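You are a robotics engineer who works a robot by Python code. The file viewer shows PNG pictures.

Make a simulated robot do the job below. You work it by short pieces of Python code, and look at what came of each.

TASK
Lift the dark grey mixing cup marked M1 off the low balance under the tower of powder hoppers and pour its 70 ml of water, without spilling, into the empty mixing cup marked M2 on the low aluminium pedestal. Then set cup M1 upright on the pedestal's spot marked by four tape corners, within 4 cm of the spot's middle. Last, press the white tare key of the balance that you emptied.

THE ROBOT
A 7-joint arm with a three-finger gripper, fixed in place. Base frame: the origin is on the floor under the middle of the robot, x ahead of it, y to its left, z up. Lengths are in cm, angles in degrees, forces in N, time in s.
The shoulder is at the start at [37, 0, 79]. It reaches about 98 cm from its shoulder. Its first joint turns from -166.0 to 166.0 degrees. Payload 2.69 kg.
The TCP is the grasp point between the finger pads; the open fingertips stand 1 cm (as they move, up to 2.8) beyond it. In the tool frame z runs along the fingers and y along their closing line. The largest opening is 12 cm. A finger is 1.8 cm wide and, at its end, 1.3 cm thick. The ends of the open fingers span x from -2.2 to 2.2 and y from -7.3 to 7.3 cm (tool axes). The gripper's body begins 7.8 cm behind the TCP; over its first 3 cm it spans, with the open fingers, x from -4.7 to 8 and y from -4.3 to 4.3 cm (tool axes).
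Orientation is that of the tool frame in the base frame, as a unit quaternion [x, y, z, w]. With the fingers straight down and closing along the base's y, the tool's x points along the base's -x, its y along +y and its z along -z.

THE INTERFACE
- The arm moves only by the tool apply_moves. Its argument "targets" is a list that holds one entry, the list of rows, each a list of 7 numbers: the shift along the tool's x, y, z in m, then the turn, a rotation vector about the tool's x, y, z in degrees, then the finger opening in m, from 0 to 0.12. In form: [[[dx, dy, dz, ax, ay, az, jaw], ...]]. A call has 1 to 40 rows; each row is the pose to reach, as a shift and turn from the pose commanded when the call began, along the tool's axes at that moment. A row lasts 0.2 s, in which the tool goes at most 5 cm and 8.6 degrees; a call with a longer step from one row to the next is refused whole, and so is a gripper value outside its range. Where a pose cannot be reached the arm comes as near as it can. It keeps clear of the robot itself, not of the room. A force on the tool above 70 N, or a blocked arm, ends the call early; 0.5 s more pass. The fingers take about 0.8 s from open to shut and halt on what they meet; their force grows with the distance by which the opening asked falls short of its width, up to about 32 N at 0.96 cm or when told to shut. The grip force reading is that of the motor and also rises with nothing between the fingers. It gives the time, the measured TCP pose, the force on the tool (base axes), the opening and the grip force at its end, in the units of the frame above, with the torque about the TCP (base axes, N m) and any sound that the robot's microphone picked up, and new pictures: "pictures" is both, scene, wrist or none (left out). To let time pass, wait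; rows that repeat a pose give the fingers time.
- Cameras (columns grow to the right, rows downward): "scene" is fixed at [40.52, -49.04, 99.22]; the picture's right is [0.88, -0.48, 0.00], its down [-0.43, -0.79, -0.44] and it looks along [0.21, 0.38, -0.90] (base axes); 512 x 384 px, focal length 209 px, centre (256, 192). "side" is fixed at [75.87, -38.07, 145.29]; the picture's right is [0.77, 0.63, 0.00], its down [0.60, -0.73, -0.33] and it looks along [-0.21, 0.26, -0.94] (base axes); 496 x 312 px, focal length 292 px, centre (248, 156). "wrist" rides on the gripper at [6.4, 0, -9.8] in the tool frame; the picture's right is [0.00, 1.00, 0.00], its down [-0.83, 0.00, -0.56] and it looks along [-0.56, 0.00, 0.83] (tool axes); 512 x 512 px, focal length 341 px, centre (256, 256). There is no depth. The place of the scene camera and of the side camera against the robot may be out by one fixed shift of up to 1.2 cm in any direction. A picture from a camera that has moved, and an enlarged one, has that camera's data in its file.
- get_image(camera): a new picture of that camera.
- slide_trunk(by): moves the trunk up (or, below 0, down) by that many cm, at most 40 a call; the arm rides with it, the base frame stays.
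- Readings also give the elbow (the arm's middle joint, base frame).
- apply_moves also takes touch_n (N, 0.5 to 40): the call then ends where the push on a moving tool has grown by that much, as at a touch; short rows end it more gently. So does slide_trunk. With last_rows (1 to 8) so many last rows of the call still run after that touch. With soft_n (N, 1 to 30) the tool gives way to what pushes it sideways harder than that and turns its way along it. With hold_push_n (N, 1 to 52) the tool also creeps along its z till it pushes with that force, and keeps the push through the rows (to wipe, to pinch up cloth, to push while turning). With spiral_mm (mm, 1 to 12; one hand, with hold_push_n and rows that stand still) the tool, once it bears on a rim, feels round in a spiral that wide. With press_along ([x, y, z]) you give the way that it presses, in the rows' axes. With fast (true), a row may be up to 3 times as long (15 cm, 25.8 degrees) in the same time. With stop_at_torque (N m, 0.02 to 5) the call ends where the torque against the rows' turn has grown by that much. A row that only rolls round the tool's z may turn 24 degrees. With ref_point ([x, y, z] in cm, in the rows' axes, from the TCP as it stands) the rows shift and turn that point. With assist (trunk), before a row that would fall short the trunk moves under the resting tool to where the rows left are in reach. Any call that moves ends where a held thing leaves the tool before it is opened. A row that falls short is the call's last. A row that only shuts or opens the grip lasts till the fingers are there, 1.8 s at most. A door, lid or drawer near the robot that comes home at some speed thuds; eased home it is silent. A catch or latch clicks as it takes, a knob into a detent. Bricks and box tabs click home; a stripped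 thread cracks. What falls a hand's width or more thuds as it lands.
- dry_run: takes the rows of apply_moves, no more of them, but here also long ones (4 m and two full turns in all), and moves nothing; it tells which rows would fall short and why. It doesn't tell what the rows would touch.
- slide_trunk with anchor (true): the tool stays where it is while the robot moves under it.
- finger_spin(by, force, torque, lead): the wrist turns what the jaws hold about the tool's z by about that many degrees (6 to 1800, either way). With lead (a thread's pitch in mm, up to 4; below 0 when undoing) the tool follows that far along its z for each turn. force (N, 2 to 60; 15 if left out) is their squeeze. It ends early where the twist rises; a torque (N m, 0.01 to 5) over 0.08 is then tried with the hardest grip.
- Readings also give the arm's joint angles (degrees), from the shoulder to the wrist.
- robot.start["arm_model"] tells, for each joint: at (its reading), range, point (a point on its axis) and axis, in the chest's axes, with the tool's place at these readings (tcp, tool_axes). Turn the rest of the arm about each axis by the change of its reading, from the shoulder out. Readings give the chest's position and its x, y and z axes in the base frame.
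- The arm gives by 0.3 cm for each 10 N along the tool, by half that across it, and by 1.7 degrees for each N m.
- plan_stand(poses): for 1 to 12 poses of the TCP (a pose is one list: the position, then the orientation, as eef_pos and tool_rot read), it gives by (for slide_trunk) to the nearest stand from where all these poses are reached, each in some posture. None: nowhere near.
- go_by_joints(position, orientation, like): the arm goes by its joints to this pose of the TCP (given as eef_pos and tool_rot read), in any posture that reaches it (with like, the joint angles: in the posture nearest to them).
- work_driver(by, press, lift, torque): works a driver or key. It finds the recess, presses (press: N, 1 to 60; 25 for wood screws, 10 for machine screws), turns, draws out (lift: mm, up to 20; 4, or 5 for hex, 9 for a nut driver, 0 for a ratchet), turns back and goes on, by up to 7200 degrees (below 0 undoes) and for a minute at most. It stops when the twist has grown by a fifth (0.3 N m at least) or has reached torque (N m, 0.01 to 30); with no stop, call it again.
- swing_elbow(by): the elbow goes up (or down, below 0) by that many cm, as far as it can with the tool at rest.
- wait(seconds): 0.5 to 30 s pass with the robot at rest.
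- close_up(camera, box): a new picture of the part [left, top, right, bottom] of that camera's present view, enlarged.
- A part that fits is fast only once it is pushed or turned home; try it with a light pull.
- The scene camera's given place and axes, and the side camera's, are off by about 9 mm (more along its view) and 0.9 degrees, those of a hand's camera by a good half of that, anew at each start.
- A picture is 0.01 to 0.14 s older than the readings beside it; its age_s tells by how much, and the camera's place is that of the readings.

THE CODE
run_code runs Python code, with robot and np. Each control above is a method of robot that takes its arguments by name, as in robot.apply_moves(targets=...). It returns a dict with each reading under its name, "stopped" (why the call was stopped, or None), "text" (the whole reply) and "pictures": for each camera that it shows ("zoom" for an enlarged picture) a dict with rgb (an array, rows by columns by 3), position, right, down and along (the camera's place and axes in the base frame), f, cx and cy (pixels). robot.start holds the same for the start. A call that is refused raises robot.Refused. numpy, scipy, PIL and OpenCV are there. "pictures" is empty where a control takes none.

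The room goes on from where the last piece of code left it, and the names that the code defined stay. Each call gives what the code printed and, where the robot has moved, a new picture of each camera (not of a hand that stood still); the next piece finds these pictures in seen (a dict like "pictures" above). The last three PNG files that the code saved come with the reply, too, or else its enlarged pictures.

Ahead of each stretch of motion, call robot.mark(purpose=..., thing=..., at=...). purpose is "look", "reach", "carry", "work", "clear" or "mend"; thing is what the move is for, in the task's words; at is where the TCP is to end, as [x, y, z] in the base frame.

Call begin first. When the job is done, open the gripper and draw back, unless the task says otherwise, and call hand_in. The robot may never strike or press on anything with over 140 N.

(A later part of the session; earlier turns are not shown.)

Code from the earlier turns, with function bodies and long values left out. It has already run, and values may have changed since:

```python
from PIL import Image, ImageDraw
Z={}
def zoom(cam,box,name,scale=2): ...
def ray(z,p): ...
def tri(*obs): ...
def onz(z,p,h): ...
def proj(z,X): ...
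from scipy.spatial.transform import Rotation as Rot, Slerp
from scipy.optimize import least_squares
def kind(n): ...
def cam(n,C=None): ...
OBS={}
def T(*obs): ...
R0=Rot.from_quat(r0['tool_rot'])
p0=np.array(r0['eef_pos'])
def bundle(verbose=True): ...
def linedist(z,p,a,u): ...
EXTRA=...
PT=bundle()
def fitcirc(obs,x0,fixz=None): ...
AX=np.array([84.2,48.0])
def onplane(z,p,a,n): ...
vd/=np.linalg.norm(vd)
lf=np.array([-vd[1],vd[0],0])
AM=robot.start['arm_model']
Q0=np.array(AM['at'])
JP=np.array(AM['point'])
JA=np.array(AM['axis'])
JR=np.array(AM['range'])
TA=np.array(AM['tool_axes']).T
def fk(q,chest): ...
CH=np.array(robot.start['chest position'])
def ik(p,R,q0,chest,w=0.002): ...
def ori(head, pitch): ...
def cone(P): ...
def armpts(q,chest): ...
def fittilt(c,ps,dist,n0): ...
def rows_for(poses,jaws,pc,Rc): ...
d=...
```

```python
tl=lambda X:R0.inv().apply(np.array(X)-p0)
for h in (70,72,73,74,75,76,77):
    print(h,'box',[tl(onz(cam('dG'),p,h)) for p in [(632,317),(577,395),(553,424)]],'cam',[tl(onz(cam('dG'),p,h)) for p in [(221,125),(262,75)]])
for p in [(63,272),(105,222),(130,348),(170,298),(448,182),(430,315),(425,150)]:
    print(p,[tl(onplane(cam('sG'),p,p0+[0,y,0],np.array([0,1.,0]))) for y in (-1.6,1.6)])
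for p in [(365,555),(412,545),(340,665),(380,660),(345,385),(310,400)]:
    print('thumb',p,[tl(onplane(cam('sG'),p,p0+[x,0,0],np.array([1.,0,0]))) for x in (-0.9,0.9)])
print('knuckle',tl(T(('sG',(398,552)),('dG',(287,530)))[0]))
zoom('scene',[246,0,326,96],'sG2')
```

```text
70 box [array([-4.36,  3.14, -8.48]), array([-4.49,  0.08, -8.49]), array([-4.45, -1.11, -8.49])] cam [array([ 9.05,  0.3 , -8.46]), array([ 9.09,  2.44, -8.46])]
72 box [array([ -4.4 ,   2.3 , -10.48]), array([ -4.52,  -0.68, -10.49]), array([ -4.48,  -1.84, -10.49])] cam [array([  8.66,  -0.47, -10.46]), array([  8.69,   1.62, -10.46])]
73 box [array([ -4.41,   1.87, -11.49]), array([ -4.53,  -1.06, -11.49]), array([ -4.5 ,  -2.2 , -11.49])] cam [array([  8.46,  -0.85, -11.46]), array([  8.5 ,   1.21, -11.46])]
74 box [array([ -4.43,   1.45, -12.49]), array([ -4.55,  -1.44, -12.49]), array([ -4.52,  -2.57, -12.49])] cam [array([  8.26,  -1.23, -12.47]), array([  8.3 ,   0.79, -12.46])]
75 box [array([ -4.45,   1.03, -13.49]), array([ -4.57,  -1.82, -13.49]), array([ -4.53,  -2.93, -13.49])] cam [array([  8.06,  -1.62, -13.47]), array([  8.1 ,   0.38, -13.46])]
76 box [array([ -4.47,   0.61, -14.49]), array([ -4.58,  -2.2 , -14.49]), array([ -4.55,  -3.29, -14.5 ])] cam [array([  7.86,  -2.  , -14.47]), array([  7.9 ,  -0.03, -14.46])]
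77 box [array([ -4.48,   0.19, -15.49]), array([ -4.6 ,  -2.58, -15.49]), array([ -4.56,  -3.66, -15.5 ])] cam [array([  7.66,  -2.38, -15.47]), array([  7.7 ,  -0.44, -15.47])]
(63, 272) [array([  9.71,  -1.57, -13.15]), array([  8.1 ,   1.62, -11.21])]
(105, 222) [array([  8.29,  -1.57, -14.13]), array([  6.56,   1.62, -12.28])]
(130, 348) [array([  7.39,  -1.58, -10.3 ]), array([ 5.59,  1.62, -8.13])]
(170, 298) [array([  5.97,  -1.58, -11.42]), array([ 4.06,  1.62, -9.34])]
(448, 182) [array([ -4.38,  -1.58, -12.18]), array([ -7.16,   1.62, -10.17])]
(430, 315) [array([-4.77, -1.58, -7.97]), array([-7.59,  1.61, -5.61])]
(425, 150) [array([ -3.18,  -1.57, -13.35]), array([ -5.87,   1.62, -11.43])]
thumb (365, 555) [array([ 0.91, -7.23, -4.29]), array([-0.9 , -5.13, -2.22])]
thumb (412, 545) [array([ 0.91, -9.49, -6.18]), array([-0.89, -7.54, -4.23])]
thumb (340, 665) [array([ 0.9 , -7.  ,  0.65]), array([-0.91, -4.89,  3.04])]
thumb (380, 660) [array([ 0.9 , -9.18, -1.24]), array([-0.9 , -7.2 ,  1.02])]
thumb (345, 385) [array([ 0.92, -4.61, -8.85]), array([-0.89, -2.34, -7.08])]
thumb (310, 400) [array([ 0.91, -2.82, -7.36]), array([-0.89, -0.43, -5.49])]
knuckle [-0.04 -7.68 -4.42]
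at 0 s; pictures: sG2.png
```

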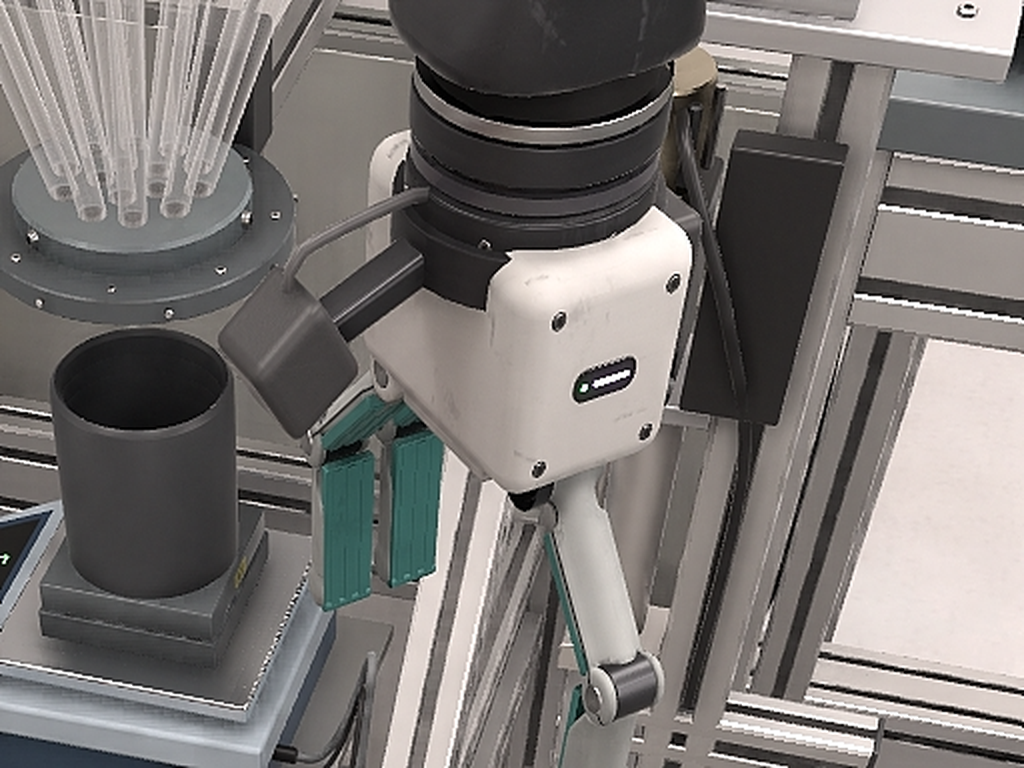

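```python
U=np.array([1,1,0])/2**.5; V=np.array([-1,1,0])/2**.5; EZ=np.array([0,0,1.])
def swivel(q,chest=None):
    chest=CH if chest is None else chest
    _,_,J,_=fk(q,chest); a=J[5]-J[1]; a/=np.linalg.norm(a); l=np.cross(EZ,a); l/=np.linalg.norm(l); up=np.cross(a,l); e=J[3]-J[1]
    return np.degrees(np.arctan2(e@l,e@up))
def iks(p,R,q0,sw,chest=None):
    chest=CH if chest is None else chest
    def res(q):
        a,b,_,_=fk(q,chest); return np.r_[a-p,(b*R.inv()).as_rotvec()*30,(swivel(q,chest)-sw)*0.05]
    s=least_squares(res,np.clip(q0,JR[:,0]+.1,JR[:,1]-.1),bounds=(JR[:,0],JR[:,1])); return s.x,np.linalg.norm(s.fun[:6])
M1=np.array([83.96,47.85,26.7])
G=M1+[0,0,7.0]
for name,p,R in [('grasp',G+[0,0,2],ori(45,20)),('pre',G-U*14+[0,0,4],ori(45,20)),('tare',np.array([70.6,52.6,26.8]),ori(55,50))]:
    q=np.array([-45,85,0,90,0,-70,0.])
    for sw in (0,15,30,40,50,60):
        q,e=iks(p,R,q,sw)
        print(name,sw,q.round(),round(e,2),'elbow',fk(q,CH)[2][3],'clear',cone(armpts(q,CH)).min().round(1))
```

```text
grasp 0 [-46.  85.   0.  92.   1. -67.  -0.] 0.0 elbow [64.5  28.27 78.31] clear -0.0
grasp 15 [-56.  86. -12.  92.   6. -67.  12.] 0.0 elbow [59.73 32.2  77.67] clear 1.7
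grasp 30 [-66.  90. -23.  92.  11. -65.  25.] 0.0 elbow [54.59 35.14 75.8 ] clear 6.1
grasp 40 [-72.  93. -30.  92.  14. -63.  33.] 0.0 elbow [51.13 36.45 73.93] clear 8.3
grasp 50 [-77.  96. -37.  92.  16. -61.  41.] 0.0 elbow [47.76 37.19 71.62] clear 8.3
grasp 60 [-83. 101. -44.  92.  19. -59.  49.] 0.0 elbow [44.59 37.34 68.95] clear 8.3
pre 0 [-46.  83.   0. 117.   1. -90.   0.] 0.0 elbow [64.31 28.46 79.69] clear 0.3
pre 15 [-58.  84. -10. 117.   8. -89.  14.] 0.0 elbow [58.31 33.18 79.01] clear 2.6
pre 30 [-70.  88. -20. 117.  14. -87.  27.] 0.0 elbow [51.71 36.52 77.01] clear 8.2
pre 40 [-77.  91. -26. 117.  18. -84.  36.] 0.0 elbow [47.2  37.86 75.02] clear 12.9
pre 50 [-85.  95. -31. 117.  22. -81.  44.] 0.0 elbow [42.75 38.45 72.55] clear 18.1
pre 60 [-91.  99. -37. 117.  24. -78.  52.] 0.0 elbow [38.51 38.26 69.7 ] clear 21.0
tare 0 [-58.  85.   0.  89.   4. -33.  -1.] 0.0 elbow [57.79 33.51 78.93] clear 1.9
tare 15 [-68.  86. -12.  89.  -3. -33.  19.] 0.0 elbow [52.48 36.25 78.29] clear 6.0
tare 30 [-78.  89. -24.  89.  -9. -34.  39.] 0.0 elbow [47.04 38.02 76.43] clear 11.7
tare 40 [-83.  92. -31.  89. -13. -36.  52.] 0.0 elbow [43.54 38.61 74.56] clear 12.9
tare 50 [-89.  95. -39.  89. -16. -38.  64.] 0.0 elbow [40.25 38.68 72.26] clear 12.9
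tare 60 [-94. 100. -45.  89. -18. -40.  75.] 0.0 elbow [37.27 38.26 69.59] clear 12.9
at 0 s; pictures: none, as the robot has not moved
```

```python
def box(x,y,z,n=3): return np.array([[a,b,c] for a in np.linspace(*x,n) for b in np.linspace(*y,n) for c in np.linspace(*z,n)])
def handpts(op=12):
    h=op/2
    P=[box((-2.2,2.2),(h,h+1.4),(-4,1.5),4),box((-.9,.9),(-h-1.4,-h),(-4,1.5),4),box((-2.4,2.4),(h+.3,h+2.3),(-5.2,-3.2)),box((-1.1,1.1),(-h-2.3,-h-.3),(-5.2,-3.2)),
       box((-2.8,2.8),(-4.3,4.3),(-13.5,-7.8),4),box((-4.7,-2.8),(-1.6,1.6),(-12.5,-7.8)),box((5,8.9),(-1.5,1.5),(-13.5,-9)),box((-3.3,3.3),(-3.3,3.3),(-20,-13.5))]
    for t in (.33,.66):
        y=h+2+(4.3-h-2)*t; z=-4.8-3.5*t
        P+=[np.array([[-2.3,y,z],[2.3,y,z],[-1,-y,z],[1,-y,z]])]
    return np.vstack(P)
def uvz(P): P=np.atleast_2d(P)-np.r_[M1[:2],0]; return np.c_[P@U,P@V,P[:,2]]
Rg=ori(45,20); PRE=G-Rg.apply([0,0,1])*13
qpre,e=iks(PRE,Rg,np.array([-85,95,-31,117,22,-81,44.]),50); print(PRE,qpre,e)
for t in np.linspace(0,1,11):
    q=Q0+(qpre-Q0)*t; p,R,J,_=fk(q,CH); H=R.apply(handpts())+p
    L=PRE-p0; dev=np.linalg.norm(np.cross(p-p0,L))/np.linalg.norm(L)
    print(round(t,1),p,'dev',dev.round(1),'dir',R.apply([0,0,1]),'wrist',J[5],'elbow',J[3],'cone',cone(np.vstack([armpts(q,CH),H])).min().round(1),'hand rmax',np.linalg.norm(H[:,:2]-CH[:2],axis=1).max().round(1))
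for n,p in [('dome',(500,345)),('bracket',(545,230)),('white bar',(583,188)),('top',(655,85))]:
    print(n,[ (onz(cam('dC'),p,h)) for h in (35,45,55,66)])
for p in [(380,295),(540,240),(760,150),(990,80)]:
    print('strut',onplane(cam('dC'),p,[85.16,18.05,26.25],V))
```

```text
[75.32 39.21 38.15] [-84.    93.7  -32.73 115.23  20.13 -78.84  43.82] 2.728497058115869e-12
0.0 [69.88 -8.92 61.82] dev 0.3 dir [ 0. -0. -1.] wrist [69.84 -8.92 85.36] elbow [ 51.26  -7.55 114.98] cone 21.4 hand rmax 38.8
0.1 [74.42 -4.16 57.86] dev 4.1 dir [ 0.09  0.05 -1.  ] wrist [72.39 -5.27 81.28] elbow [ 56.71  -6.48 112.54] cone 19.5 hand rmax 41.7
0.2 [77.78  0.71 53.66] dev 7.2 dir [ 0.16  0.07 -0.98] wrist [74.   -0.93 76.83] elbow [ 61.76  -3.39 109.52] cone 15.5 hand rmax 44.1
0.3 [80.03  5.39 49.36] dev 9.5 dir [ 0.24  0.07 -0.97] wrist [74.49  3.74 72.18] elbow [ 65.74   1.49 105.99] cone 10.4 hand rmax 47.4
0.4 [81.4   9.71 45.24] dev 11.1 dir [ 0.32  0.06 -0.95] wrist [73.83  8.34 67.49] elbow [ 68.12   7.71 102.  ] cone 4.2 hand rmax 50.1
0.5 [82.17 13.7  41.64] dev 12.3 dir [ 0.42  0.05 -0.9 ] wrist [72.19 12.5  62.92] elbow [68.51 14.69 97.65] cone -2.9 hand rmax 52.1
0.6 [82.53 17.64 38.88] dev 12.7 dir [ 0.54  0.07 -0.84] wrist [69.84 15.99 58.63] elbow [66.79 21.74 93.01] cone -4.5 hand rmax 53.8
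0.7 [82.47 21.92 37.18] dev 12.1 dir [ 0.65  0.14 -0.75] wrist [67.13 18.7  54.74] elbow [63.02 28.19 88.17] cone -3.8 hand rmax 55.3
0.8 [81.67 26.93 36.6 ] dev 10.0 dir [ 0.73  0.26 -0.63] wrist [64.4  20.71 51.34] elbow [57.49 33.42 83.2 ] cone 0.5 hand rmax 56.5
0.9 [79.53 32.8  37.02] dev 6.1 dir [ 0.75  0.45 -0.49] wrist [61.89 22.23 48.48] elbow [50.69 36.95 78.19] cone 6.9 hand rmax 57.3
1.0 [75.32 39.21 38.15] dev 0.0 dir [ 0.66  0.66 -0.34] wrist [59.68 23.57 46.2 ] elbow [43.22 38.48 73.23] cone 7.0 hand rmax 57.5
dome [array([93.38, 16.76, 35.  ]), array([91.76, 11.82, 45.  ]), array([90.15,  6.88, 55.  ]), array([88.37,  1.44, 66.  ])]
bracket [array([91.3 , 26.83, 35.  ]), array([89.88, 20.97, 45.  ]), array([88.45, 15.1 , 55.  ]), array([86.88,  8.65, 66.  ])]
white bar [array([91.81, 31.7 , 35.  ]), array([90.34, 25.39, 45.  ]), array([88.86, 19.08, 55.  ]), array([87.24, 12.14, 66.  ])]
top [array([91.8 , 43.01, 35.  ]), array([90.32, 35.66, 45.  ]), array([88.85, 28.31, 55.  ]), array([87.23, 20.23, 66.  ])]
strut [84.88 17.77 27.93]
strut [90.91 23.8  38.62]
strut [96.62 29.51 53.61]
strut [103.18  36.07  62.05]
at 0 s; pictures: none, as the robot has not moved
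```

```python
for name,p,R in [('grasp',G+[0,0,2],ori(45,20)),('pre',PRE,ori(45,20)),('tare',np.array([70.6,52.6,26.8]),ori(55,50)),('tare80',np.array([71.3,52.3,26.8]),ori(80,45))]:
    q=np.array([-45,85,0,90,0,-70,0.])
    for sw in (-20,-30,-40,-50,-60):
        q,e=iks(p,R,q,sw)
        print(name,sw,q.round(),round(e,2),'elbow',fk(q,CH)[2][3],'clear',cone(armpts(q,CH)[:-3]).min().round(1))
print('start swivel',swivel(Q0))
def simj(qa,qb,op=12):
    pa=fk(qa,CH)[0];pb=fk(qb,CH)[0]
    for t in np.linspace(0,1,11):
        q=qa+(qb-qa)*t; p,R,J,_=fk(q,CH); H=R.apply(handpts(op))+p
        L=pb-pa; dev=np.linalg.norm(np.cross(p-pa,L))/np.linalg.norm(L)
        print(round(t,1),p,'dev',dev.round(1),'dir',R.apply([0,0,1]),'wrist',J[5],'elbow',J[3],'cone',cone(armpts(q,CH)).min().round(1),'strut',strut(H).min().round(1))
def segd(P,a,b):
    a=np.array(a,float);b=np.array(b,float);P=np.atleast_2d(P); t=np.clip((P-a)@(b-a)/((b-a)@(b-a)),0,1); return np.linalg.norm(P-a-t[:,None]*(b-a),axis=1)
def strut(P): return np.min([segd(P,[85.5,18.4,24],[98,31,56])-3,segd(P,[90,17,40],[90,17,67])-5,segd(P,[94,9,35],[94,9,67])-5],0)
qpre,e=iks(PRE,Rg,np.array([-10,95,31,117,-22,-81,-44.]),-45); print(qpre)
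simj(Q0,qpre)
```

```text
grasp -20 [-32.  87.  16.  92.  -6. -67. -16.] 0.0 elbow [69.73 21.97 77.18] clear 2.7
grasp -30 [-26.  90.  23.  92.  -9. -66. -25.] 0.0 elbow [71.68 18.57 75.8 ] clear 5.8
grasp -40 [-20.  93.  30.  92. -12. -64. -33.] 0.0 elbow [73.09 15.15 73.93] clear 9.6
grasp -50 [-14.  96.  37.  92. -15. -63. -41.] 0.0 elbow [73.94 11.81 71.62] clear 13.6
grasp -60 [ -9. 101.  44.  92. -18. -60. -49.] 0.0 elbow [74.18  8.65 68.95] clear 13.6
pre -20 [-30.  84.  14. 115.  -7. -86. -17.] 0.0 elbow [70.63 20.65 79.3 ] clear 3.0
pre -30 [-23.  87.  21. 115. -11. -85. -26.] 0.0 elbow [72.88 16.39 77.8 ] clear 6.8
pre -40 [-15.  90.  27. 115. -15. -83. -35.] 0.0 elbow [74.45 12.04 75.75] clear 11.4
pre -50 [ -8.  94.  33. 115. -18. -80. -43.] 0.0 elbow [75.28  7.74 73.23] clear 16.5
pre -60 [ -2.  98.  38. 115. -21. -77. -52.] 0.0 elbow [75.34  3.62 70.31] clear 21.7
tare -20 [-45.  86.  16.  89.  12. -35. -27.] 0.0 elbow [64.06 28.68 77.8 ] clear 0.2
tare -30 [-39.  89.  24.  89.  15. -37. -39.] 0.0 elbow [66.63 25.92 76.43] clear 1.4
tare -40 [-33.  92.  31.  89.  17. -39. -50.] 0.0 elbow [68.72 23.04 74.56] clear 3.8
tare -50 [-28.  96.  39.  89.  19. -41. -61.] 0.0 elbow [70.26 20.14 72.26] clear 7.0
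tare -60 [-23. 100.  45.  89.  19. -44. -71.] 0.0 elbow [71.21 17.29 69.59] clear 10.8
tare80 -20 [-36.  88.  16.  86. -32. -31. -15.] 0.0 elbow [68.18 24.04 76.36] clear 2.0
tare80 -30 [-30.  91.  24.  86. -28. -27. -28.] 0.0 elbow [70.19 20.98 75.04] clear 4.5
tare80 -40 [-24.  94.  31.  86. -21. -24. -43.] 0.0 elbow [71.71 17.88 73.26] clear 7.8
tare80 -50 [-19.  97.  38.  86. -12. -22. -61.] 0.0 elbow [72.7  14.84 71.05] clear 11.2
tare80 -60 [-14. 102.  45.  86.  -1. -21. -80.] 0.0 elbow [73.13 11.94 68.5 ] clear 11.2
start swivel -6.232601794432149
[-11.82  91.7   29.97 115.23 -16.79 -81.74 -39.04]
0.0 [69.88 -8.92 61.82] dev 0.0 dir [ 0. -0. -1.] wrist [69.84 -8.92 85.36] elbow [ 51.26  -7.55 114.98] cone 22.9 strut 18.8
0.1 [74.92 -4.71 58.53] dev 4.6 dir [ 0.12  0.07 -0.99] wrist [72.17 -6.35 81.85] elbow [ 55.73  -8.44 112.67] cone 21.0 strut 13.9
0.2 [79.07  0.42 55.43] dev 8.2 dir [ 0.22  0.16 -0.96] wrist [73.92 -3.31 78.1 ] elbow [ 60.1   -8.55 109.82] cone 19.2 strut 8.9
0.3 [82.19  6.18 52.58] dev 10.6 dir [ 0.31  0.26 -0.92] wrist [74.98  0.12 74.16] elbow [ 64.2   -7.89 106.47] cone 17.4 strut 4.1
0.4 [84.19 12.23 49.99] dev 11.9 dir [ 0.38  0.36 -0.85] wrist [75.27  3.82 70.09] elbow [ 67.88  -6.53 102.69] cone 15.8 strut 0.1
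0.5 [85.07 18.27 47.65] dev 12.0 dir [ 0.44  0.45 -0.78] wrist [74.74  7.64 65.95] elbow [71.   -4.56 98.53] cone 14.2 strut -2.6
0.6 [84.88 23.98 45.52] dev 11.2 dir [ 0.49  0.53 -0.69] wrist [73.36 11.45 61.79] elbow [73.43 -2.08 94.06] cone 12.7 strut -4.3
0.7 [83.69 29.13 43.56] dev 9.5 dir [ 0.53  0.6  -0.6 ] wrist [71.12 15.1  57.68] elbow [75.09  0.75 89.35] cone 11.4 strut -0.5
0.8 [81.63 33.48 41.7 ] dev 7.0 dir [ 0.58  0.64 -0.51] wrist [68.06 18.42 53.67] elbow [75.91  3.8  84.47] cone 10.6 strut 3.0
0.9 [78.8  36.88 39.9 ] dev 3.8 dir [ 0.62  0.66 -0.42] wrist [64.21 21.29 49.82] elbow [75.87  6.9  79.51] cone 12.6 strut 7.0
1.0 [75.32 39.21 38.15] dev 0.0 dir [ 0.66  0.66 -0.34] wrist [59.68 23.57 46.19] elbow [74.96  9.88 74.54] cone 13.9 strut 11.0
at 0 s; pictures: none, as the robot has not moved
```

```python
VIA=np.array([73,17,45.]); Rv=ori(42,35)
qv,e=iks(VIA,Rv,np.array([20,80,31,130,-22,-70,-44.]),-55); print(qv,e)
simj(Q0,qv)
def jac(q,chest):
    p,R,J,A=fk(q,chest); return np.vstack([np.cross(A,p-J).T/100,A.T]),p,R
def follow(q,p,R,chest=None):
    chest=CH if chest is None else chest
    q=q.copy()
    for _ in range(25):
        Jm,a,b=jac(q,chest); e=np.r_[(p-a)/100,(R*b.inv()).as_rotvec()]
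        q+=np.degrees(Jm.T@np.linalg.solve(Jm@Jm.T+1e-5*np.eye(6),e))*0.5
    return q
def plat(P):
    P=np.atleast_2d(P); lo=np.array([27,-13.3,55.5]);hi=np.array([47.7,21,59.2])
    return np.linalg.norm(P-np.clip(P,lo,hi),axis=1)
def simrows(q,poses,op=12,step=1):
    for i,(p,R) in enumerate(poses):
        q=follow(q,np.array(p),R); A=armpts(q,CH); H=R.apply(handpts(op))+p
        if i%step==0 or i==len(poses)-1:
            print(i,np.array(p),q.round(),'sw',swivel(q).round(),'elb',fk(q,CH)[2][3].round(),'cone',cone(A[:-3]).min().round(1),'strut',strut(H).min().round(1),strut(A).min().round(1),'plat',plat(A[8:]).min().round(1))
    return q
def lin(pa,Ra,pb,Rb,n,ease=False):
    ts=np.arange(1,n+1)/n
    if ease: ts=ts*ts*(3-2*ts)
    S=Slerp([0,1],Rot.concatenate([Ra,Rb])); return [(np.array(pa)+(np.array(pb)-pa)*t,S(t)) for t in ts]
q=simrows(qv,lin(VIA,Rv,PRE,Rg,6)+lin(PRE,Rg,G,Rg,3))
```

```text
[ 36.99  85.36  36.92 144.74 -19.13 -62.62 -68.81] 3.815005138622245e-12
0.0 [69.88 -8.92 61.82] dev 0.0 dir [ 0. -0. -1.] wrist [69.84 -8.92 85.36] elbow [ 51.26  -7.55 114.98] cone 22.9 strut 18.8
0.1 [71.22 -6.76 58.05] dev 2.2 dir [ 0.05  0.07 -1.  ] wrist [70.03 -8.44 81.5 ] elbow [ 54.64  -9.76 112.9 ] cone 23.4 strut 18.0
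0.2 [72.2  -4.19 54.63] dev 3.8 dir [ 0.1   0.15 -0.98] wrist [69.82 -7.72 77.78] elbow [ 57.77 -11.87 110.37] cone 24.0 strut 16.9
0.3 [72.85 -1.32 51.65] dev 4.7 dir [ 0.15  0.23 -0.96] wrist [69.24 -6.79 74.26] elbow [ 60.59 -13.86 107.42] cone 24.8 strut 15.7
0.4 [73.24  1.74 49.2 ] dev 5.1 dir [ 0.21  0.31 -0.93] wrist [68.34 -5.66 71.  ] elbow [ 63.09 -15.69 104.11] cone 25.9 strut 14.6
0.5 [73.43  4.86 47.29] dev 4.9 dir [ 0.27  0.39 -0.88] wrist [67.17 -4.34 68.03] elbow [ 65.22 -17.33 100.47] cone 26.8 strut 12.7
0.6 [73.47  7.91 45.94] dev 4.4 dir [ 0.33  0.46 -0.83] wrist [65.75 -2.87 65.39] elbow [ 66.98 -18.75  96.54] cone 27.9 strut 10.7
0.7 [73.42 10.76 45.11] dev 3.4 dir [ 0.39  0.51 -0.76] wrist [64.15 -1.26 63.1 ] elbow [ 68.33 -19.94  92.39] cone 29.0 strut 9.6
0.8 [73.32 13.29 44.74] dev 2.3 dir [ 0.46  0.54 -0.7 ] wrist [62.4   0.46 61.19] elbow [ 69.27 -20.86  88.07] cone 30.4 strut 8.0
0.9 [73.18 15.39 44.74] dev 1.1 dir [ 0.54  0.56 -0.63] wrist [60.56  2.25 59.65] elbow [ 69.79 -21.5   83.63] cone 31.3 strut 6.9
1.0 [73. 17. 45.] dev 0.0 dir [ 0.61  0.55 -0.57] wrist [58.67  4.09 58.5 ] elbow [ 69.89 -21.84  79.14] cone 30.9 strut 6.6
0 [73.39 20.7  43.86] [ 32.  90.  38. 141. -19. -66. -70.] sw -61.0 elb [ 71. -19.  76.] cone 32.0 strut 5.3 22.5 plat 11.1
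1 [73.77 24.4  42.72] [ 28.  95.  40. 137. -20. -68. -70.] sw -66.0 elb [ 72. -16.  73.] cone 30.8 strut 5.4 21.8 plat 11.2
2 [74.16 28.11 41.57] [ 24.  99.  42. 132. -21. -70. -71.] sw -71.0 elb [ 73. -13.  70.] cone 29.7 strut 6.7 21.5 plat 11.7
3 [74.55 31.81 40.43] [ 20. 103.  44. 127. -23. -70. -71.] sw -75.0 elb [ 73. -10.  67.] cone 28.6 strut 8.0 19.8 plat 12.6
4 [74.93 35.51 39.29] [ 15. 107.  46. 122. -24. -70. -70.] sw -78.0 elb [73. -7. 65.] cone 27.5 strut 9.3 18.1 plat 13.8
5 [75.32 39.21 38.15] [ 11. 110.  48. 115. -26. -70. -70.] sw -81.0 elb [73. -4. 63.] cone 25.6 strut 11.0 16.7 plat 15.4
6 [78.2  42.09 36.66] [  7. 111.  50. 107. -25. -65. -68.] sw -81.0 elb [73. -2. 63.] cone 21.6 strut 10.6 15.4 plat 17.5
7 [81.08 44.97 35.18] [  3. 112.  53.  98. -24. -60. -66.] sw -80.0 elb [73.  1. 62.] cone 17.7 strut 10.9 13.5 plat 17.1
8 [83.96 47.85 33.7 ] [ -1. 113.  55.  89. -24. -54. -64.] sw -80.0 elb [72.  4. 62.] cone 14.1 strut 12.4 12.1 plat 16.6
at 0 s; pictures: none, as the robot has not moved
```

```python
VIA=np.array([72,22,41.]); Rv=ori(47,30)
qv,e=iks(VIA,Rv,np.array([20,80,31,130,-22,-70,-44.]),-48); print(qv,e)
simj(Q0,qv)
q=simrows(qv,lin(VIA,Rv,PRE,Rg,6)+lin(PRE,Rg,G,Rg,3))
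```

```text
[ 22.23  88.96  28.67 137.32 -29.87 -69.76 -57.56] 3.46742131382184e-14
0.0 [69.88 -8.92 61.82] dev 0.0 dir [ 0. -0. -1.] wrist [69.84 -8.92 85.36] elbow [ 51.26  -7.55 114.98] cone 22.9 strut 18.8
0.1 [72.11 -6.67 57.97] dev 2.8 dir [ 0.07  0.06 -1.  ] wrist [70.55 -8.13 81.41] elbow [ 55.06  -9.46 112.76] cone 22.9 strut 17.2
0.2 [73.85 -3.86 54.35] dev 4.8 dir [ 0.13  0.14 -0.98] wrist [70.82 -7.08 77.48] elbow [ 58.67 -11.09 110.04] cone 23.1 strut 15.4
0.3 [75.08 -0.6  51.08] dev 6.2 dir [ 0.19  0.22 -0.96] wrist [70.65 -5.79 73.61] elbow [ 62.02 -12.41 106.86] cone 23.4 strut 13.6
0.4 [75.8   2.96 48.22] dev 6.8 dir [ 0.24  0.31 -0.92] wrist [70.04 -4.29 69.86] elbow [ 65.07 -13.43 103.27] cone 23.9 strut 12.0
0.5 [76.05  6.67 45.85] dev 6.7 dir [ 0.3   0.39 -0.87] wrist [68.99 -2.62 66.3 ] elbow [ 67.75 -14.12  99.32] cone 24.6 strut 9.2
0.6 [75.86 10.37 43.99] dev 6.0 dir [ 0.35  0.47 -0.81] wrist [67.54 -0.81 62.96] elbow [ 70.01 -14.5   95.07] cone 25.2 strut 7.3
0.7 [75.3  13.88 42.64] dev 4.9 dir [ 0.41  0.54 -0.73] wrist [65.68  1.1  59.9 ] elbow [ 71.81 -14.58  90.58] cone 26.1 strut 5.8
0.8 [74.44 17.07 41.74] dev 3.4 dir [ 0.47  0.59 -0.66] wrist [63.47  3.07 57.16] elbow [ 73.12 -14.37  85.92] cone 27.1 strut 4.6
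0.9 [73.32 19.81 41.22] dev 1.8 dir [ 0.53  0.63 -0.58] wrist [60.93  5.08 54.77] elbow [ 73.9  -13.89  81.16] cone 28.2 strut 5.0
1.0 [72. 22. 41.] dev 0.0 dir [ 0.59  0.63 -0.5 ] wrist [58.1   7.09 52.77] elbow [ 74.13 -13.17  76.37] cone 29.0 strut 6.5
0 [72.55 24.87 40.52] [ 19.  92.  31. 134. -28. -71. -58.] sw -53.0 elb [ 75. -11.  75.] cone 28.2 strut 6.6 20.5 plat 11.3
1 [73.11 27.74 40.05] [ 16.  94.  34. 131. -27. -73. -59.] sw -57.0 elb [75. -9. 73.] cone 27.5 strut 7.4 18.5 plat 11.9
2 [73.66 30.61 39.57] [ 13.  97.  36. 128. -26. -74. -59.] sw -61.0 elb [75. -7. 71.] cone 26.9 strut 8.1 16.8 plat 12.6
3 [74.21 33.47 39.1 ] [ 10.  99.  38. 124. -25. -74. -59.] sw -64.0 elb [75. -4. 70.] cone 26.4 strut 8.7 15.1 plat 13.4
4 [74.77 36.34 38.62] [  7. 101.  40. 120. -24. -74. -60.] sw -67.0 elb [75. -2. 69.] cone 26.0 strut 9.9 13.9 plat 14.3
5 [75.32 39.21 38.15] [  4. 103.  43. 115. -24. -74. -59.] sw -69.0 elb [75.  0. 67.] cone 24.8 strut 11.0 13.0 plat 15.4
6 [78.2  42.09 36.66] [  1. 104.  45. 107. -23. -69. -58.] sw -69.0 elb [75.  2. 67.] cone 21.6 strut 10.6 12.3 plat 18.8
7 [81.08 44.97 35.18] [ -2. 105.  46.  98. -22. -64. -56.] sw -68.0 elb [74.  4. 66.] cone 17.7 strut 10.9 11.5 plat 19.3
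8 [83.96 47.85 33.7 ] [ -6. 107.  48.  89. -21. -58. -55.] sw -68.0 elb [73.  7. 65.] cone 14.1 strut 12.4 10.5 plat 18.6
at 0 s; pictures: none, as the robot has not moved
```

```python
robot.mark(purpose='reach',thing='mixing cup M1',at=[float(v) for v in G])
r=robot.go_by_joints(position=VIA.tolist(),orientation=Rv.as_quat().tolist(),like=qv.tolist())
print(r['text']); LAST=r
q=np.array(r['joint angles']); print(swivel(q),fk(q,np.array(r['chest position']))[0])
```

```text
t: 4.4
eef_pos: [72.0, 21.97, 41.07]
tool_rot: [-0.347, 0.795, 0.199, 0.456]
force: [-0.5, 0.8, 1.2]
moment: [0.01, -0.02, 0.02]
opening: 11.99
grasp_force: 0.0
joint angles: [20.9, 87.4, 28.0, 137.8, -29.5, -70.4, -56.0]
elbow: [74.21, -12.31, 77.14]
trunk travel left (down, up): [-8.7, 49.9]
chest position: [37.15, 0.07, 78.72]
chest axes: [[1.0, 0.0, -0.0014], [0.0, 1.0, -0.0001], [0.0014, 0.0001, 1.0]]
-45.81324986482509 [72.11 21.99 41.3 ]
at 4 s; pictures: scene, wrist, side
```

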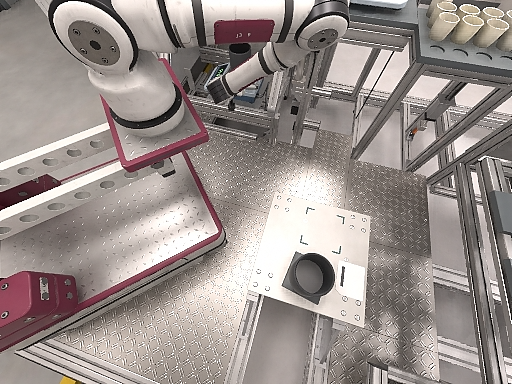

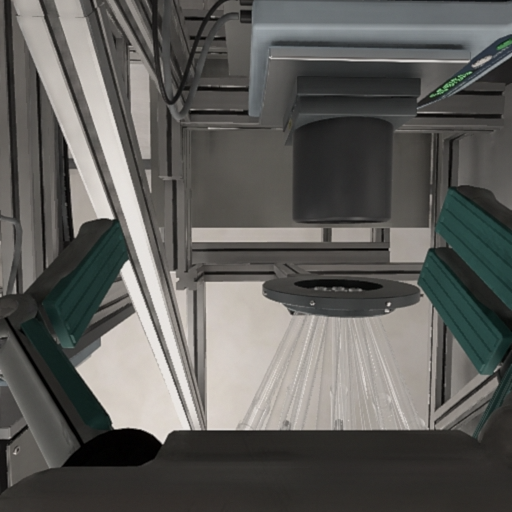

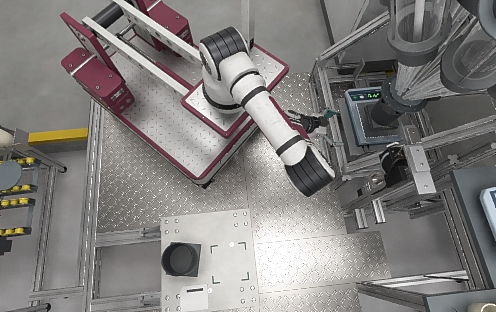

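```python
def overlay(n,items,out):
    z=cam(n); im=Image.fromarray(Z[n]['rgb']); s=Z[n].get('scale',1); im=im.resize((im.width*s,im.height*s),Image.LANCZOS); d=ImageDraw.Draw(im)
    for P in items:
        for u,v in np.atleast_2d(proj(z,P)): d.ellipse([u-1.2,v-1.2,u+1.2,v+1.2],fill=(255,0,0))
    im.save(out)
def circ(c,r,n=48): a=np.linspace(0,2*np.pi,n,endpoint=False); return np.array(c)+np.c_[r*np.cos(a),r*np.sin(a),0*a]
zoom('wrist',[240,20,440,240],'w1a')
zoom('wrist',[400,10,512,122],'w1b')
zoom('wrist',[240,200,440,400],'w1c')
for n in ('tare','onoff'): print(n,proj(cam('w1b'),PT[n]))
for n in ('panFL','panFR'): print(n,proj(cam('w1a'),PT[n]))
for n in ('r1','r2'): print(n,proj(cam('w1c'),PT[n]))
```

```text
tare [737.87 439.03]
onoff [967.88 264.17]
panFL [1108.17  165.18]
panFR [167.53 147.29]
r1 [746.68 520.24]
r2 [356.15 516.8 ]
at 4 s; pictures: w1a.png, w1b.png, w1c.png
```

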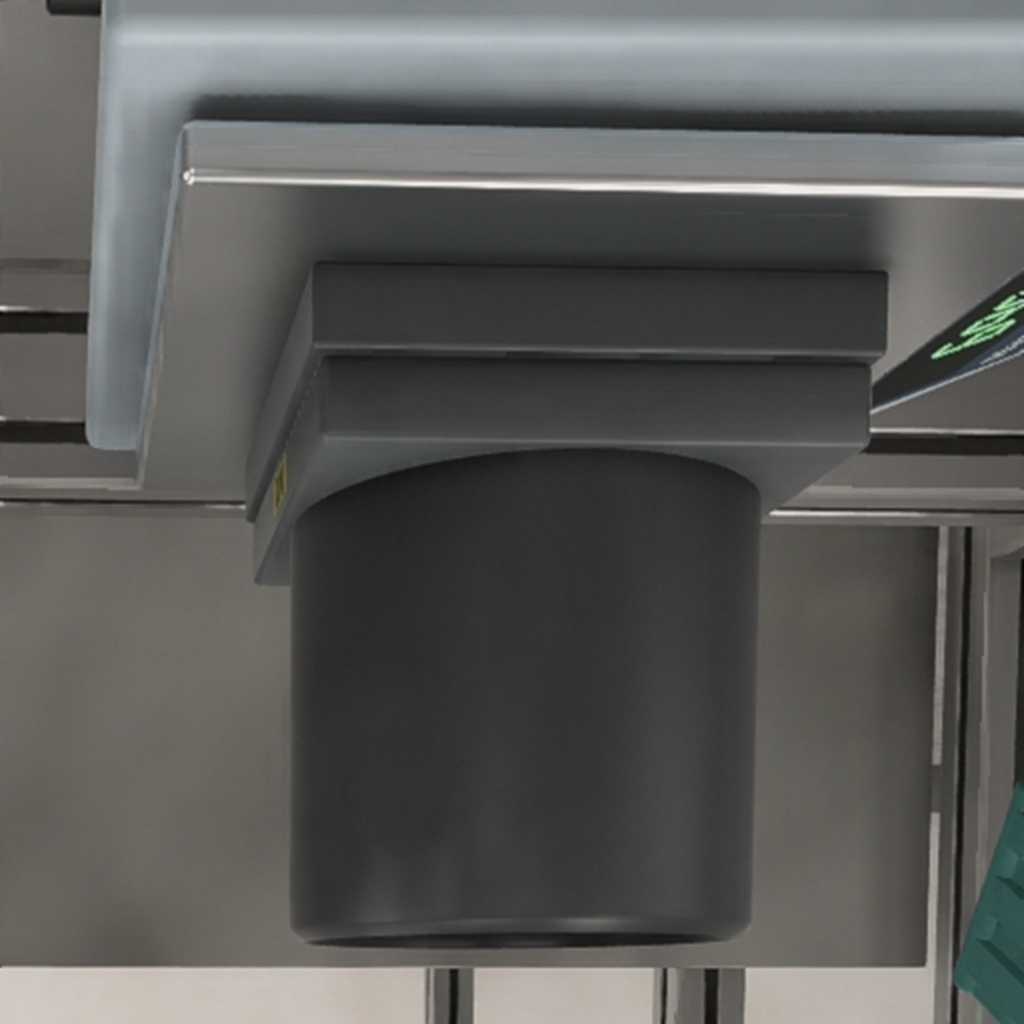

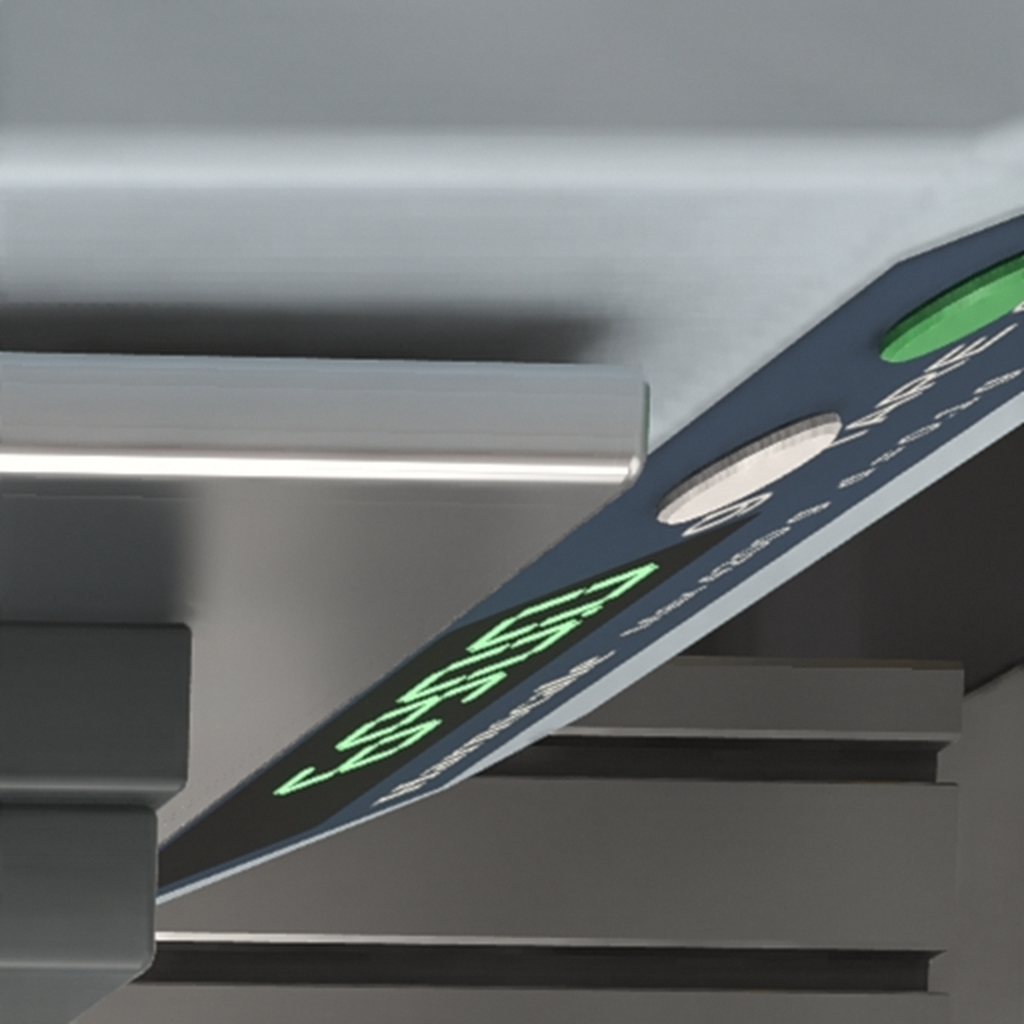

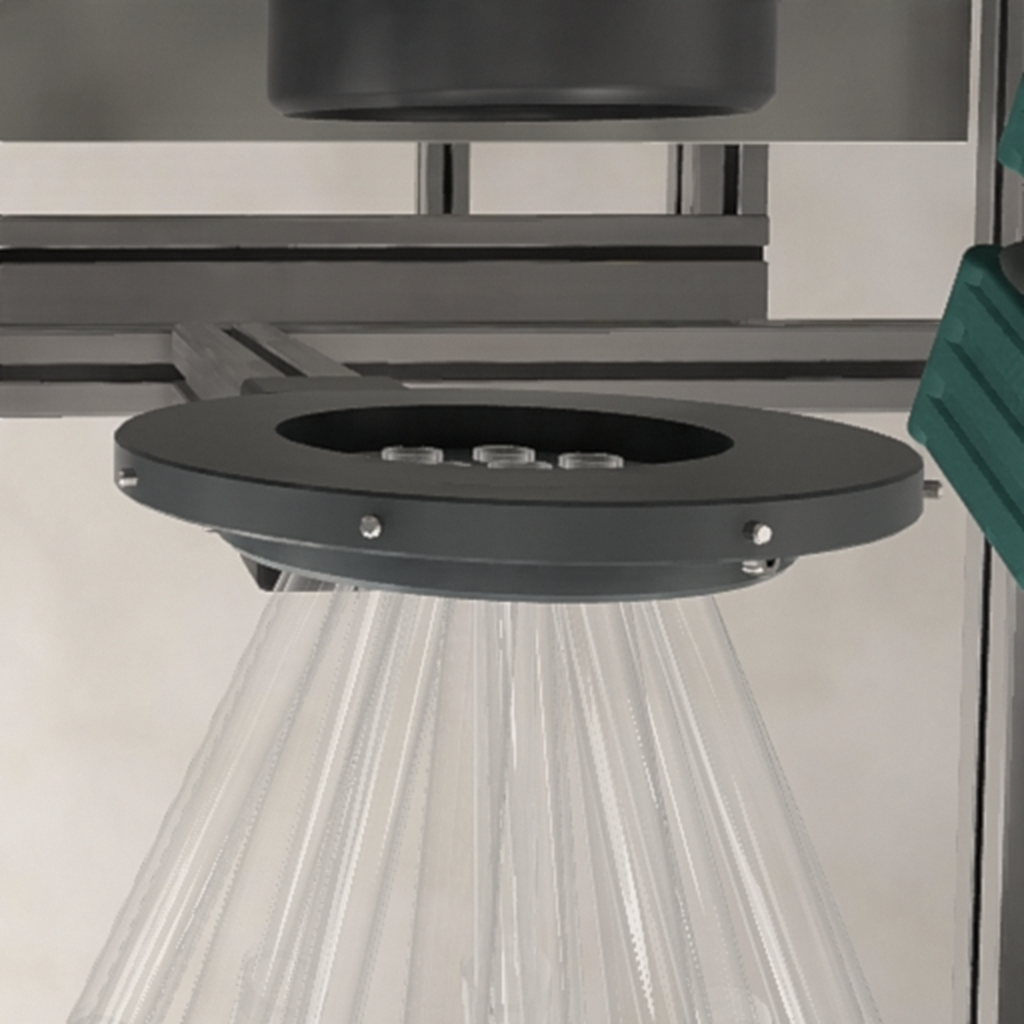

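```python
OBS['tare'].append(('w1b',(752,474)))
OBS['panFL'].append(('w1b',(634,470)))
OBS['panFR'].append(('w1a',(188,177)))
OBS['r1'].append(('w1c',(761,533))); OBS['r2'].append(('w1c',(370,528)))
OBS['label'].append(('w1a',(280,485)))
OBS['bFL']=[('sM1',(279,535)),('dM1',(246,200)),('w1a',(868,444))]
OBS['bFR']=[('sM1',(575,591)),('dM1',(324,478)),('w1a',(325,437))]
OBS['bBR']=[('sM1',(664,408)),('dM1',(629,451)),('w1a',(255,583))]
def tipz(cs,p,y):
    o,d=ray(cs['w0'],p); o=R0.inv().apply(o-p0); d=R0.inv().apply(d); return o+d*(y-o[1])/d[1]
EXTRA+=[lambda D,cs:(tipz(cs,(903,376),6)+tipz(cs,(837,564),6)-tipz(cs,(233,440),-6)-tipz(cs,(257,518),-6))[2]/2/0.3]
PT=bundle(False)
for n in ('s1','t1','t2','t3','t4','tare','onoff','panFL','panFR','r1','r2','bFL','bFR','bBR','f1','k1','k4'): print(n,PT[n],T(*OBS[n])[1])
cs={'w0':cam('w0')}
print([tipz(cs,p,y) for p,y in [((903,376),6),((837,564),6),((233,440),-6),((257,518),-6)]])
print('M1 foot',fitcirc([('sM1',[(331,490),(350,524),(400,552),(470,562),(540,548),(595,516),(619,475)]),('dM1',[(287,300),(298,355),(340,411),(400,446),(470,457),(520,446)])],[83,47,28,5]))
C=(PT['bFL']+PT['bBR'])/2; print(C)
print([linedist(cam('w1a'),p,C,EZ) for p in [(290,700),(757,700),(290,900),(752,900)]])
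print('rim',onplane(cam('w1a'),(520,945),C,U),'ring',onplane(cam('w1c'),(115,435),C,U),onplane(cam('w1c'),(922,465),C,U),'bottom',onplane(cam('w1a'),(327,355),PT['bFR'],U))
```

```text
40.31005402164672 {'scene': array([ 0.04, -0.62, -0.25,  0.46,  0.57,  0.59]), 'side': array([ 0.36,  0.04, -0.04,  0.31, -0.25,  0.37]), 'wrist': array([ 0.14,  0.04,  0.13, -0.89,  0.16, -1.13])}
s1 [ 63.57 -24.3   26.3 ] [0.03, 0.03, 0.0]
t1 [ 70.75 -32.74  26.1 ] [0.01, 0.02, 0.01]
t2 [ 80.48 -42.34  26.17] [0.05, 0.06, 0.02]
t3 [ 61.14 -42.4   26.12] [0.02, 0.02]
t4 [ 70.83 -52.06  26.13] [0.02, 0.02]
tare [71.33 54.61 22.69] [0.04, 0.02, 0.03]
onoff [68.96 52.19 22.77] [0.0, 0.0]
panFL [71.17 48.06 25.08] [0.05, 0.06, 0.04]
panFR [83.85 35.51 25.11] [0.09, 0.05, 0.04]
r1 [76.24 43.84 47.07] [0.01, 0.05, 0.05]
r2 [81.85 39.47 47.1 ] [0.01, 0.01, 0.01]
bFL [75.58 48.14 28.75] [0.03, 0.01, 0.02]
bFR [83.85 39.99 28.75] [0.04, 0.03, 0.02]
bBR [91.89 47.94 28.81] [0.06, 0.03, 0.03]
f1 [105.26   2.53  -0.21] [0.19, 0.14, 0.17]
k1 [67.56 -2.85 60.94] [0.07, 0.07]
k4 [72.13 -2.61 60.47] [0.03, 0.03]
[array([2.4 , 6.  , 0.49]), array([-1.83,  6.  ,  0.55]), array([ 1.14, -6.  ,  0.4 ]), array([-0.73, -6.  ,  0.6 ])]
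M1 foot (array([83.77, 48.19, 28.82,  5.58]), np.float64(0.07692250447660509))
[83.74 48.04 28.78]
[np.float64(5.597145594057186), np.float64(-5.5612768748732835), np.float64(5.564016820718871), np.float64(-5.554813303500344)]
rim [83.61 48.17 39.16] ring [90.15 41.62 46.38] [76.84 54.94 47.19] bottom [83.83 40.01 27.06]
at 4 s; pictures: none, as the robot has not moved
```

```python
M1=np.array([83.75,48.15,27.05]); G=M1+[0,0,7.0]
PC,RC=VIA.copy(),Rv
def go(poses,jaw,**kw):
    global PC,RC,LAST
    jaws=jaw if np.ndim(jaw) else [jaw]*len(poses)
    r=robot.apply_moves(targets=rows_for(poses,jaws,PC,RC),**kw); LAST=r
    if r['stopped'] is None: PC,RC=np.array(poses[-1][0]),poses[-1][1]
    else: PC,RC=np.array(r['eef_pos']),Rot.from_quat(r['tool_rot'])
    print(r['text']); q=np.array(r['joint angles']); ch=np.array(r['chest position'])
    print('stopped',r['stopped'],'swivel',swivel(q,ch).round(),'cone',cone(armpts(q,ch)[:-3]).min().round(1))
    return r
def dry(poses,jaw=.12): print('dry:',robot.dry_run(targets=rows_for(poses,[jaw]*len(poses),PC,RC))['text'])
def ease(n): t=np.arange(1,n+1)/n; return t*t*(3-2*t)
def bez(pts,t):
    P=[np.array(p,float) for p in pts]
    while len(P)>1: P=[a+(b-a)*t for a,b in zip(P,P[1:])]
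    return P[0]
def steps(poses):
    P=[(PC,RC)]+list(poses)
    return max(np.linalg.norm(a[0]-b[0]) for a,b in zip(P,P[1:])),max(np.degrees((a[1].inv()*b[1]).magnitude()) for a,b in zip(P,P[1:]))
PRE=G-U*6.5+[0,0,0.7]
S=Slerp([0,1],Rot.concatenate([Rv,Rg]))
path=[(bez([VIA,G-U*19+[0,0,3],G-U*13+[0,0,1.5],PRE],t),S(t)) for t in ease(11)]
print(steps(path)); simrows(np.array(LAST['joint angles']),path,step=3); dry(path)
r=go(path,0.12)
zoom('wrist',[0,0,512,512],'w2')
```

```text
(np.float64(3.4057735803309397), np.float64(1.3867429794796484))
0 [71.89 22.87 40.73] [ 20.  89.  28. 137. -29. -71. -56.] sw -48.0 elb [ 75. -12.  76.] cone 28.0 strut 6.7 21.2 plat 10.7
3 [71.94 31.41 38.06] [ 10.  98.  35. 127. -23. -75. -59.] sw -61.0 elb [75. -4. 71.] cone 26.1 strut 9.6 15.2 plat 11.9
6 [75.26 39.27 35.71] [  2. 103.  41. 113. -22. -72. -58.] sw -67.0 elb [75.  1. 67.] cone 24.6 strut 10.8 12.5 plat 16.5
9 [78.83 43.23 34.81] [ -2. 105.  44. 103. -23. -67. -56.] sw -67.0 elb [74.  4. 66.] cone 20.5 strut 11.0 12.1 plat 19.4
10 [79.15 43.55 34.75] [ -2. 105.  44. 102. -23. -67. -55.] sw -67.0 elb [74.  4. 66.] cone 20.1 strut 11.0 12.0 plat 19.3
dry: every row is in reach
t: 7.1
eef_pos: [79.04, 43.62, 34.68]
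tool_rot: [-0.315, 0.757, 0.218, 0.529]
force: [0.4, -0.3, 0.2]
moment: [0.0, 0.01, 0.01]
opening: 11.99
grasp_force: 0.0
joint angles: [-2.0, 104.7, 44.2, 102.3, -22.3, -67.1, -55.7]
elbow: [73.98, 4.02, 66.42]
joints allow a turn about the tool's z of: [240.0, -230.0]
trunk travel left (down, up): [-8.7, 49.9]
chest position: [37.15, 0.11, 78.68]
chest axes: [[1.0, 0.0, -0.0014], [0.0, 1.0, -0.0006], [0.0014, 0.0006, 1.0]]
stopped None swivel -67.0 cone 20.0
at 7 s; pictures: scene, wrist, side, w2.png
```

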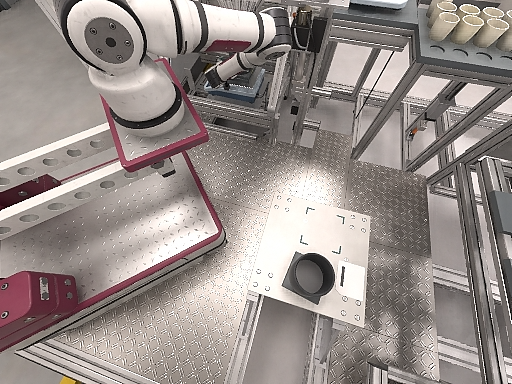

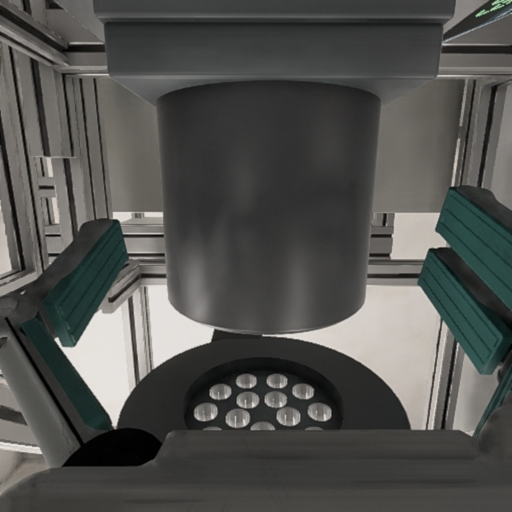

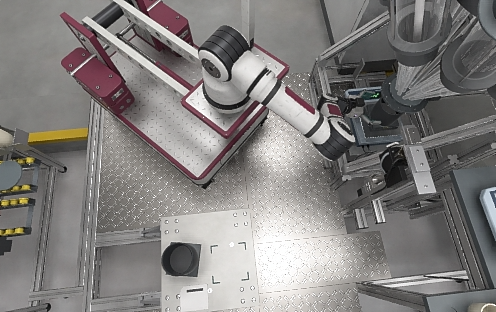

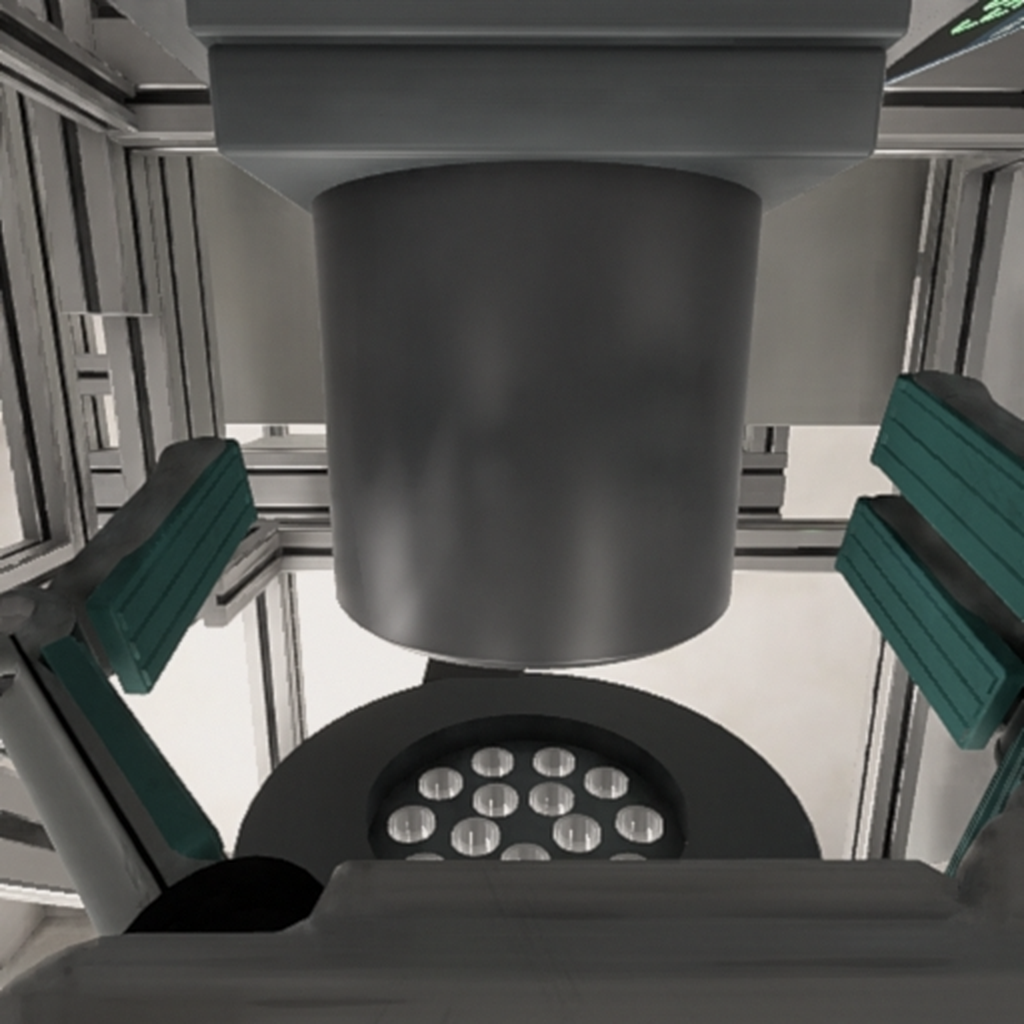

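```python
print('pred',proj(cam('w2'),PT['bFR']),proj(cam('w2'),PT['bFL']))
OBS['bFR'].append(('w2',(218,152))); OBS['bFL'].append(('w2',(874,155)))
EXTRA[-1]=lambda D,cs:(tipz(cs,(903,376),6)+tipz(cs,(837,564),6)-tipz(cs,(233,440),-6)-tipz(cs,(257,518),-6))[2]/2/0.15
PT=bundle(False)
for n in ('s1','t1','t2','t3','t4','tare','onoff','panFL','bFL','bFR','bBR','f1','k1','k4'): print(n,PT[n],T(*OBS[n])[1])
cs={'w0':cam('w0')}
print([tipz(cs,p,y) for p,y in [((903,376),6),((837,564),6),((233,440),-6),((257,518),-6),((984,745),6),((150,690),-6),((112,603),-6)]])
sil=[('w1a',(290,700)),('w1a',(757,700)),('w2',(314,215)),('w2',(336,580)),('w2',(761,215)),('w2',(732,585))]
s=least_squares(lambda x:[abs(linedist(cam(c),p,np.r_[x[:2],0],EZ))-x[2] for c,p in sil],[83.7,48.1,5.5]); print(s.x,s.fun)
pe=np.array(LAST['eef_pos']); print('offset from tcp u,v',(np.r_[s.x[:2],0]-pe)@U,(np.r_[s.x[:2],0]-pe)@V)
print('rim',onplane(cam('w2'),(530,667),np.r_[s.x[:2],0]-U*5.3,U),'bottom',onplane(cam('w2'),(540,46),PT['bFR'],U))
zoom('side',[330,80,420,140],'dN')
```

```text
pred [228.66 157.67] [877.45 161.59]
43.06928519026748 {'scene': array([-0.17, -0.71, -0.08,  0.45,  0.28,  0.56]), 'side': array([ 0.41, -0.12,  0.13,  0.55, -0.22,  0.52]), 'wrist': array([ 0.43, -0.14,  0.14, -0.84,  0.25, -1.15])}
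s1 [ 63.38 -24.33  26.47] [0.04, 0.03, 0.01]
t1 [ 70.52 -32.76  26.25] [0.01, 0.03, 0.02]
t2 [ 80.21 -42.36  26.32] [0.05, 0.06, 0.01]
t3 [ 60.94 -42.38  26.27] [0.02, 0.02]
t4 [ 70.58 -52.03  26.28] [0.02, 0.02]
tare [71.3  54.38 22.67] [0.04, 0.02, 0.04]
onoff [68.9  51.98 22.76] [0.0, 0.0]
panFL [71.13 47.84 25.09] [0.05, 0.07, 0.06]
bFL [75.56 47.96 28.7 ] [0.03, 0.02, 0.02, 0.02]
bFR [83.73 39.75 28.72] [0.04, 0.02, 0.02, 0.01]
bBR [91.79 47.7  28.71] [0.06, 0.03, 0.04]
f1 [104.96   2.33  -0.32] [0.19, 0.13, 0.14]
k1 [67.59 -2.81 60.93] [0.06, 0.06]
k4 [72.15 -2.6  60.47] [0.04, 0.04]
[array([2.39, 6.  , 0.43]), array([-1.83,  6.  ,  0.53]), array([ 1.12, -6.  ,  0.4 ]), array([-0.75, -6.  ,  0.6 ]), array([-1.26,  6.  , -4.46]), array([-0.54, -6.  , -4.13]), array([ 1.12, -6.  , -4.16])]
[83.85 48.09  5.59] [ 0.    0.01  0.01 -0.02 -0.02  0.01]
offset from tcp u,v 6.566474027186815 -0.23876594538453488
rim [80.24 44.21 38.87] bottom [79.73 43.74 27.03]
at 7 s; pictures: dN.png
```

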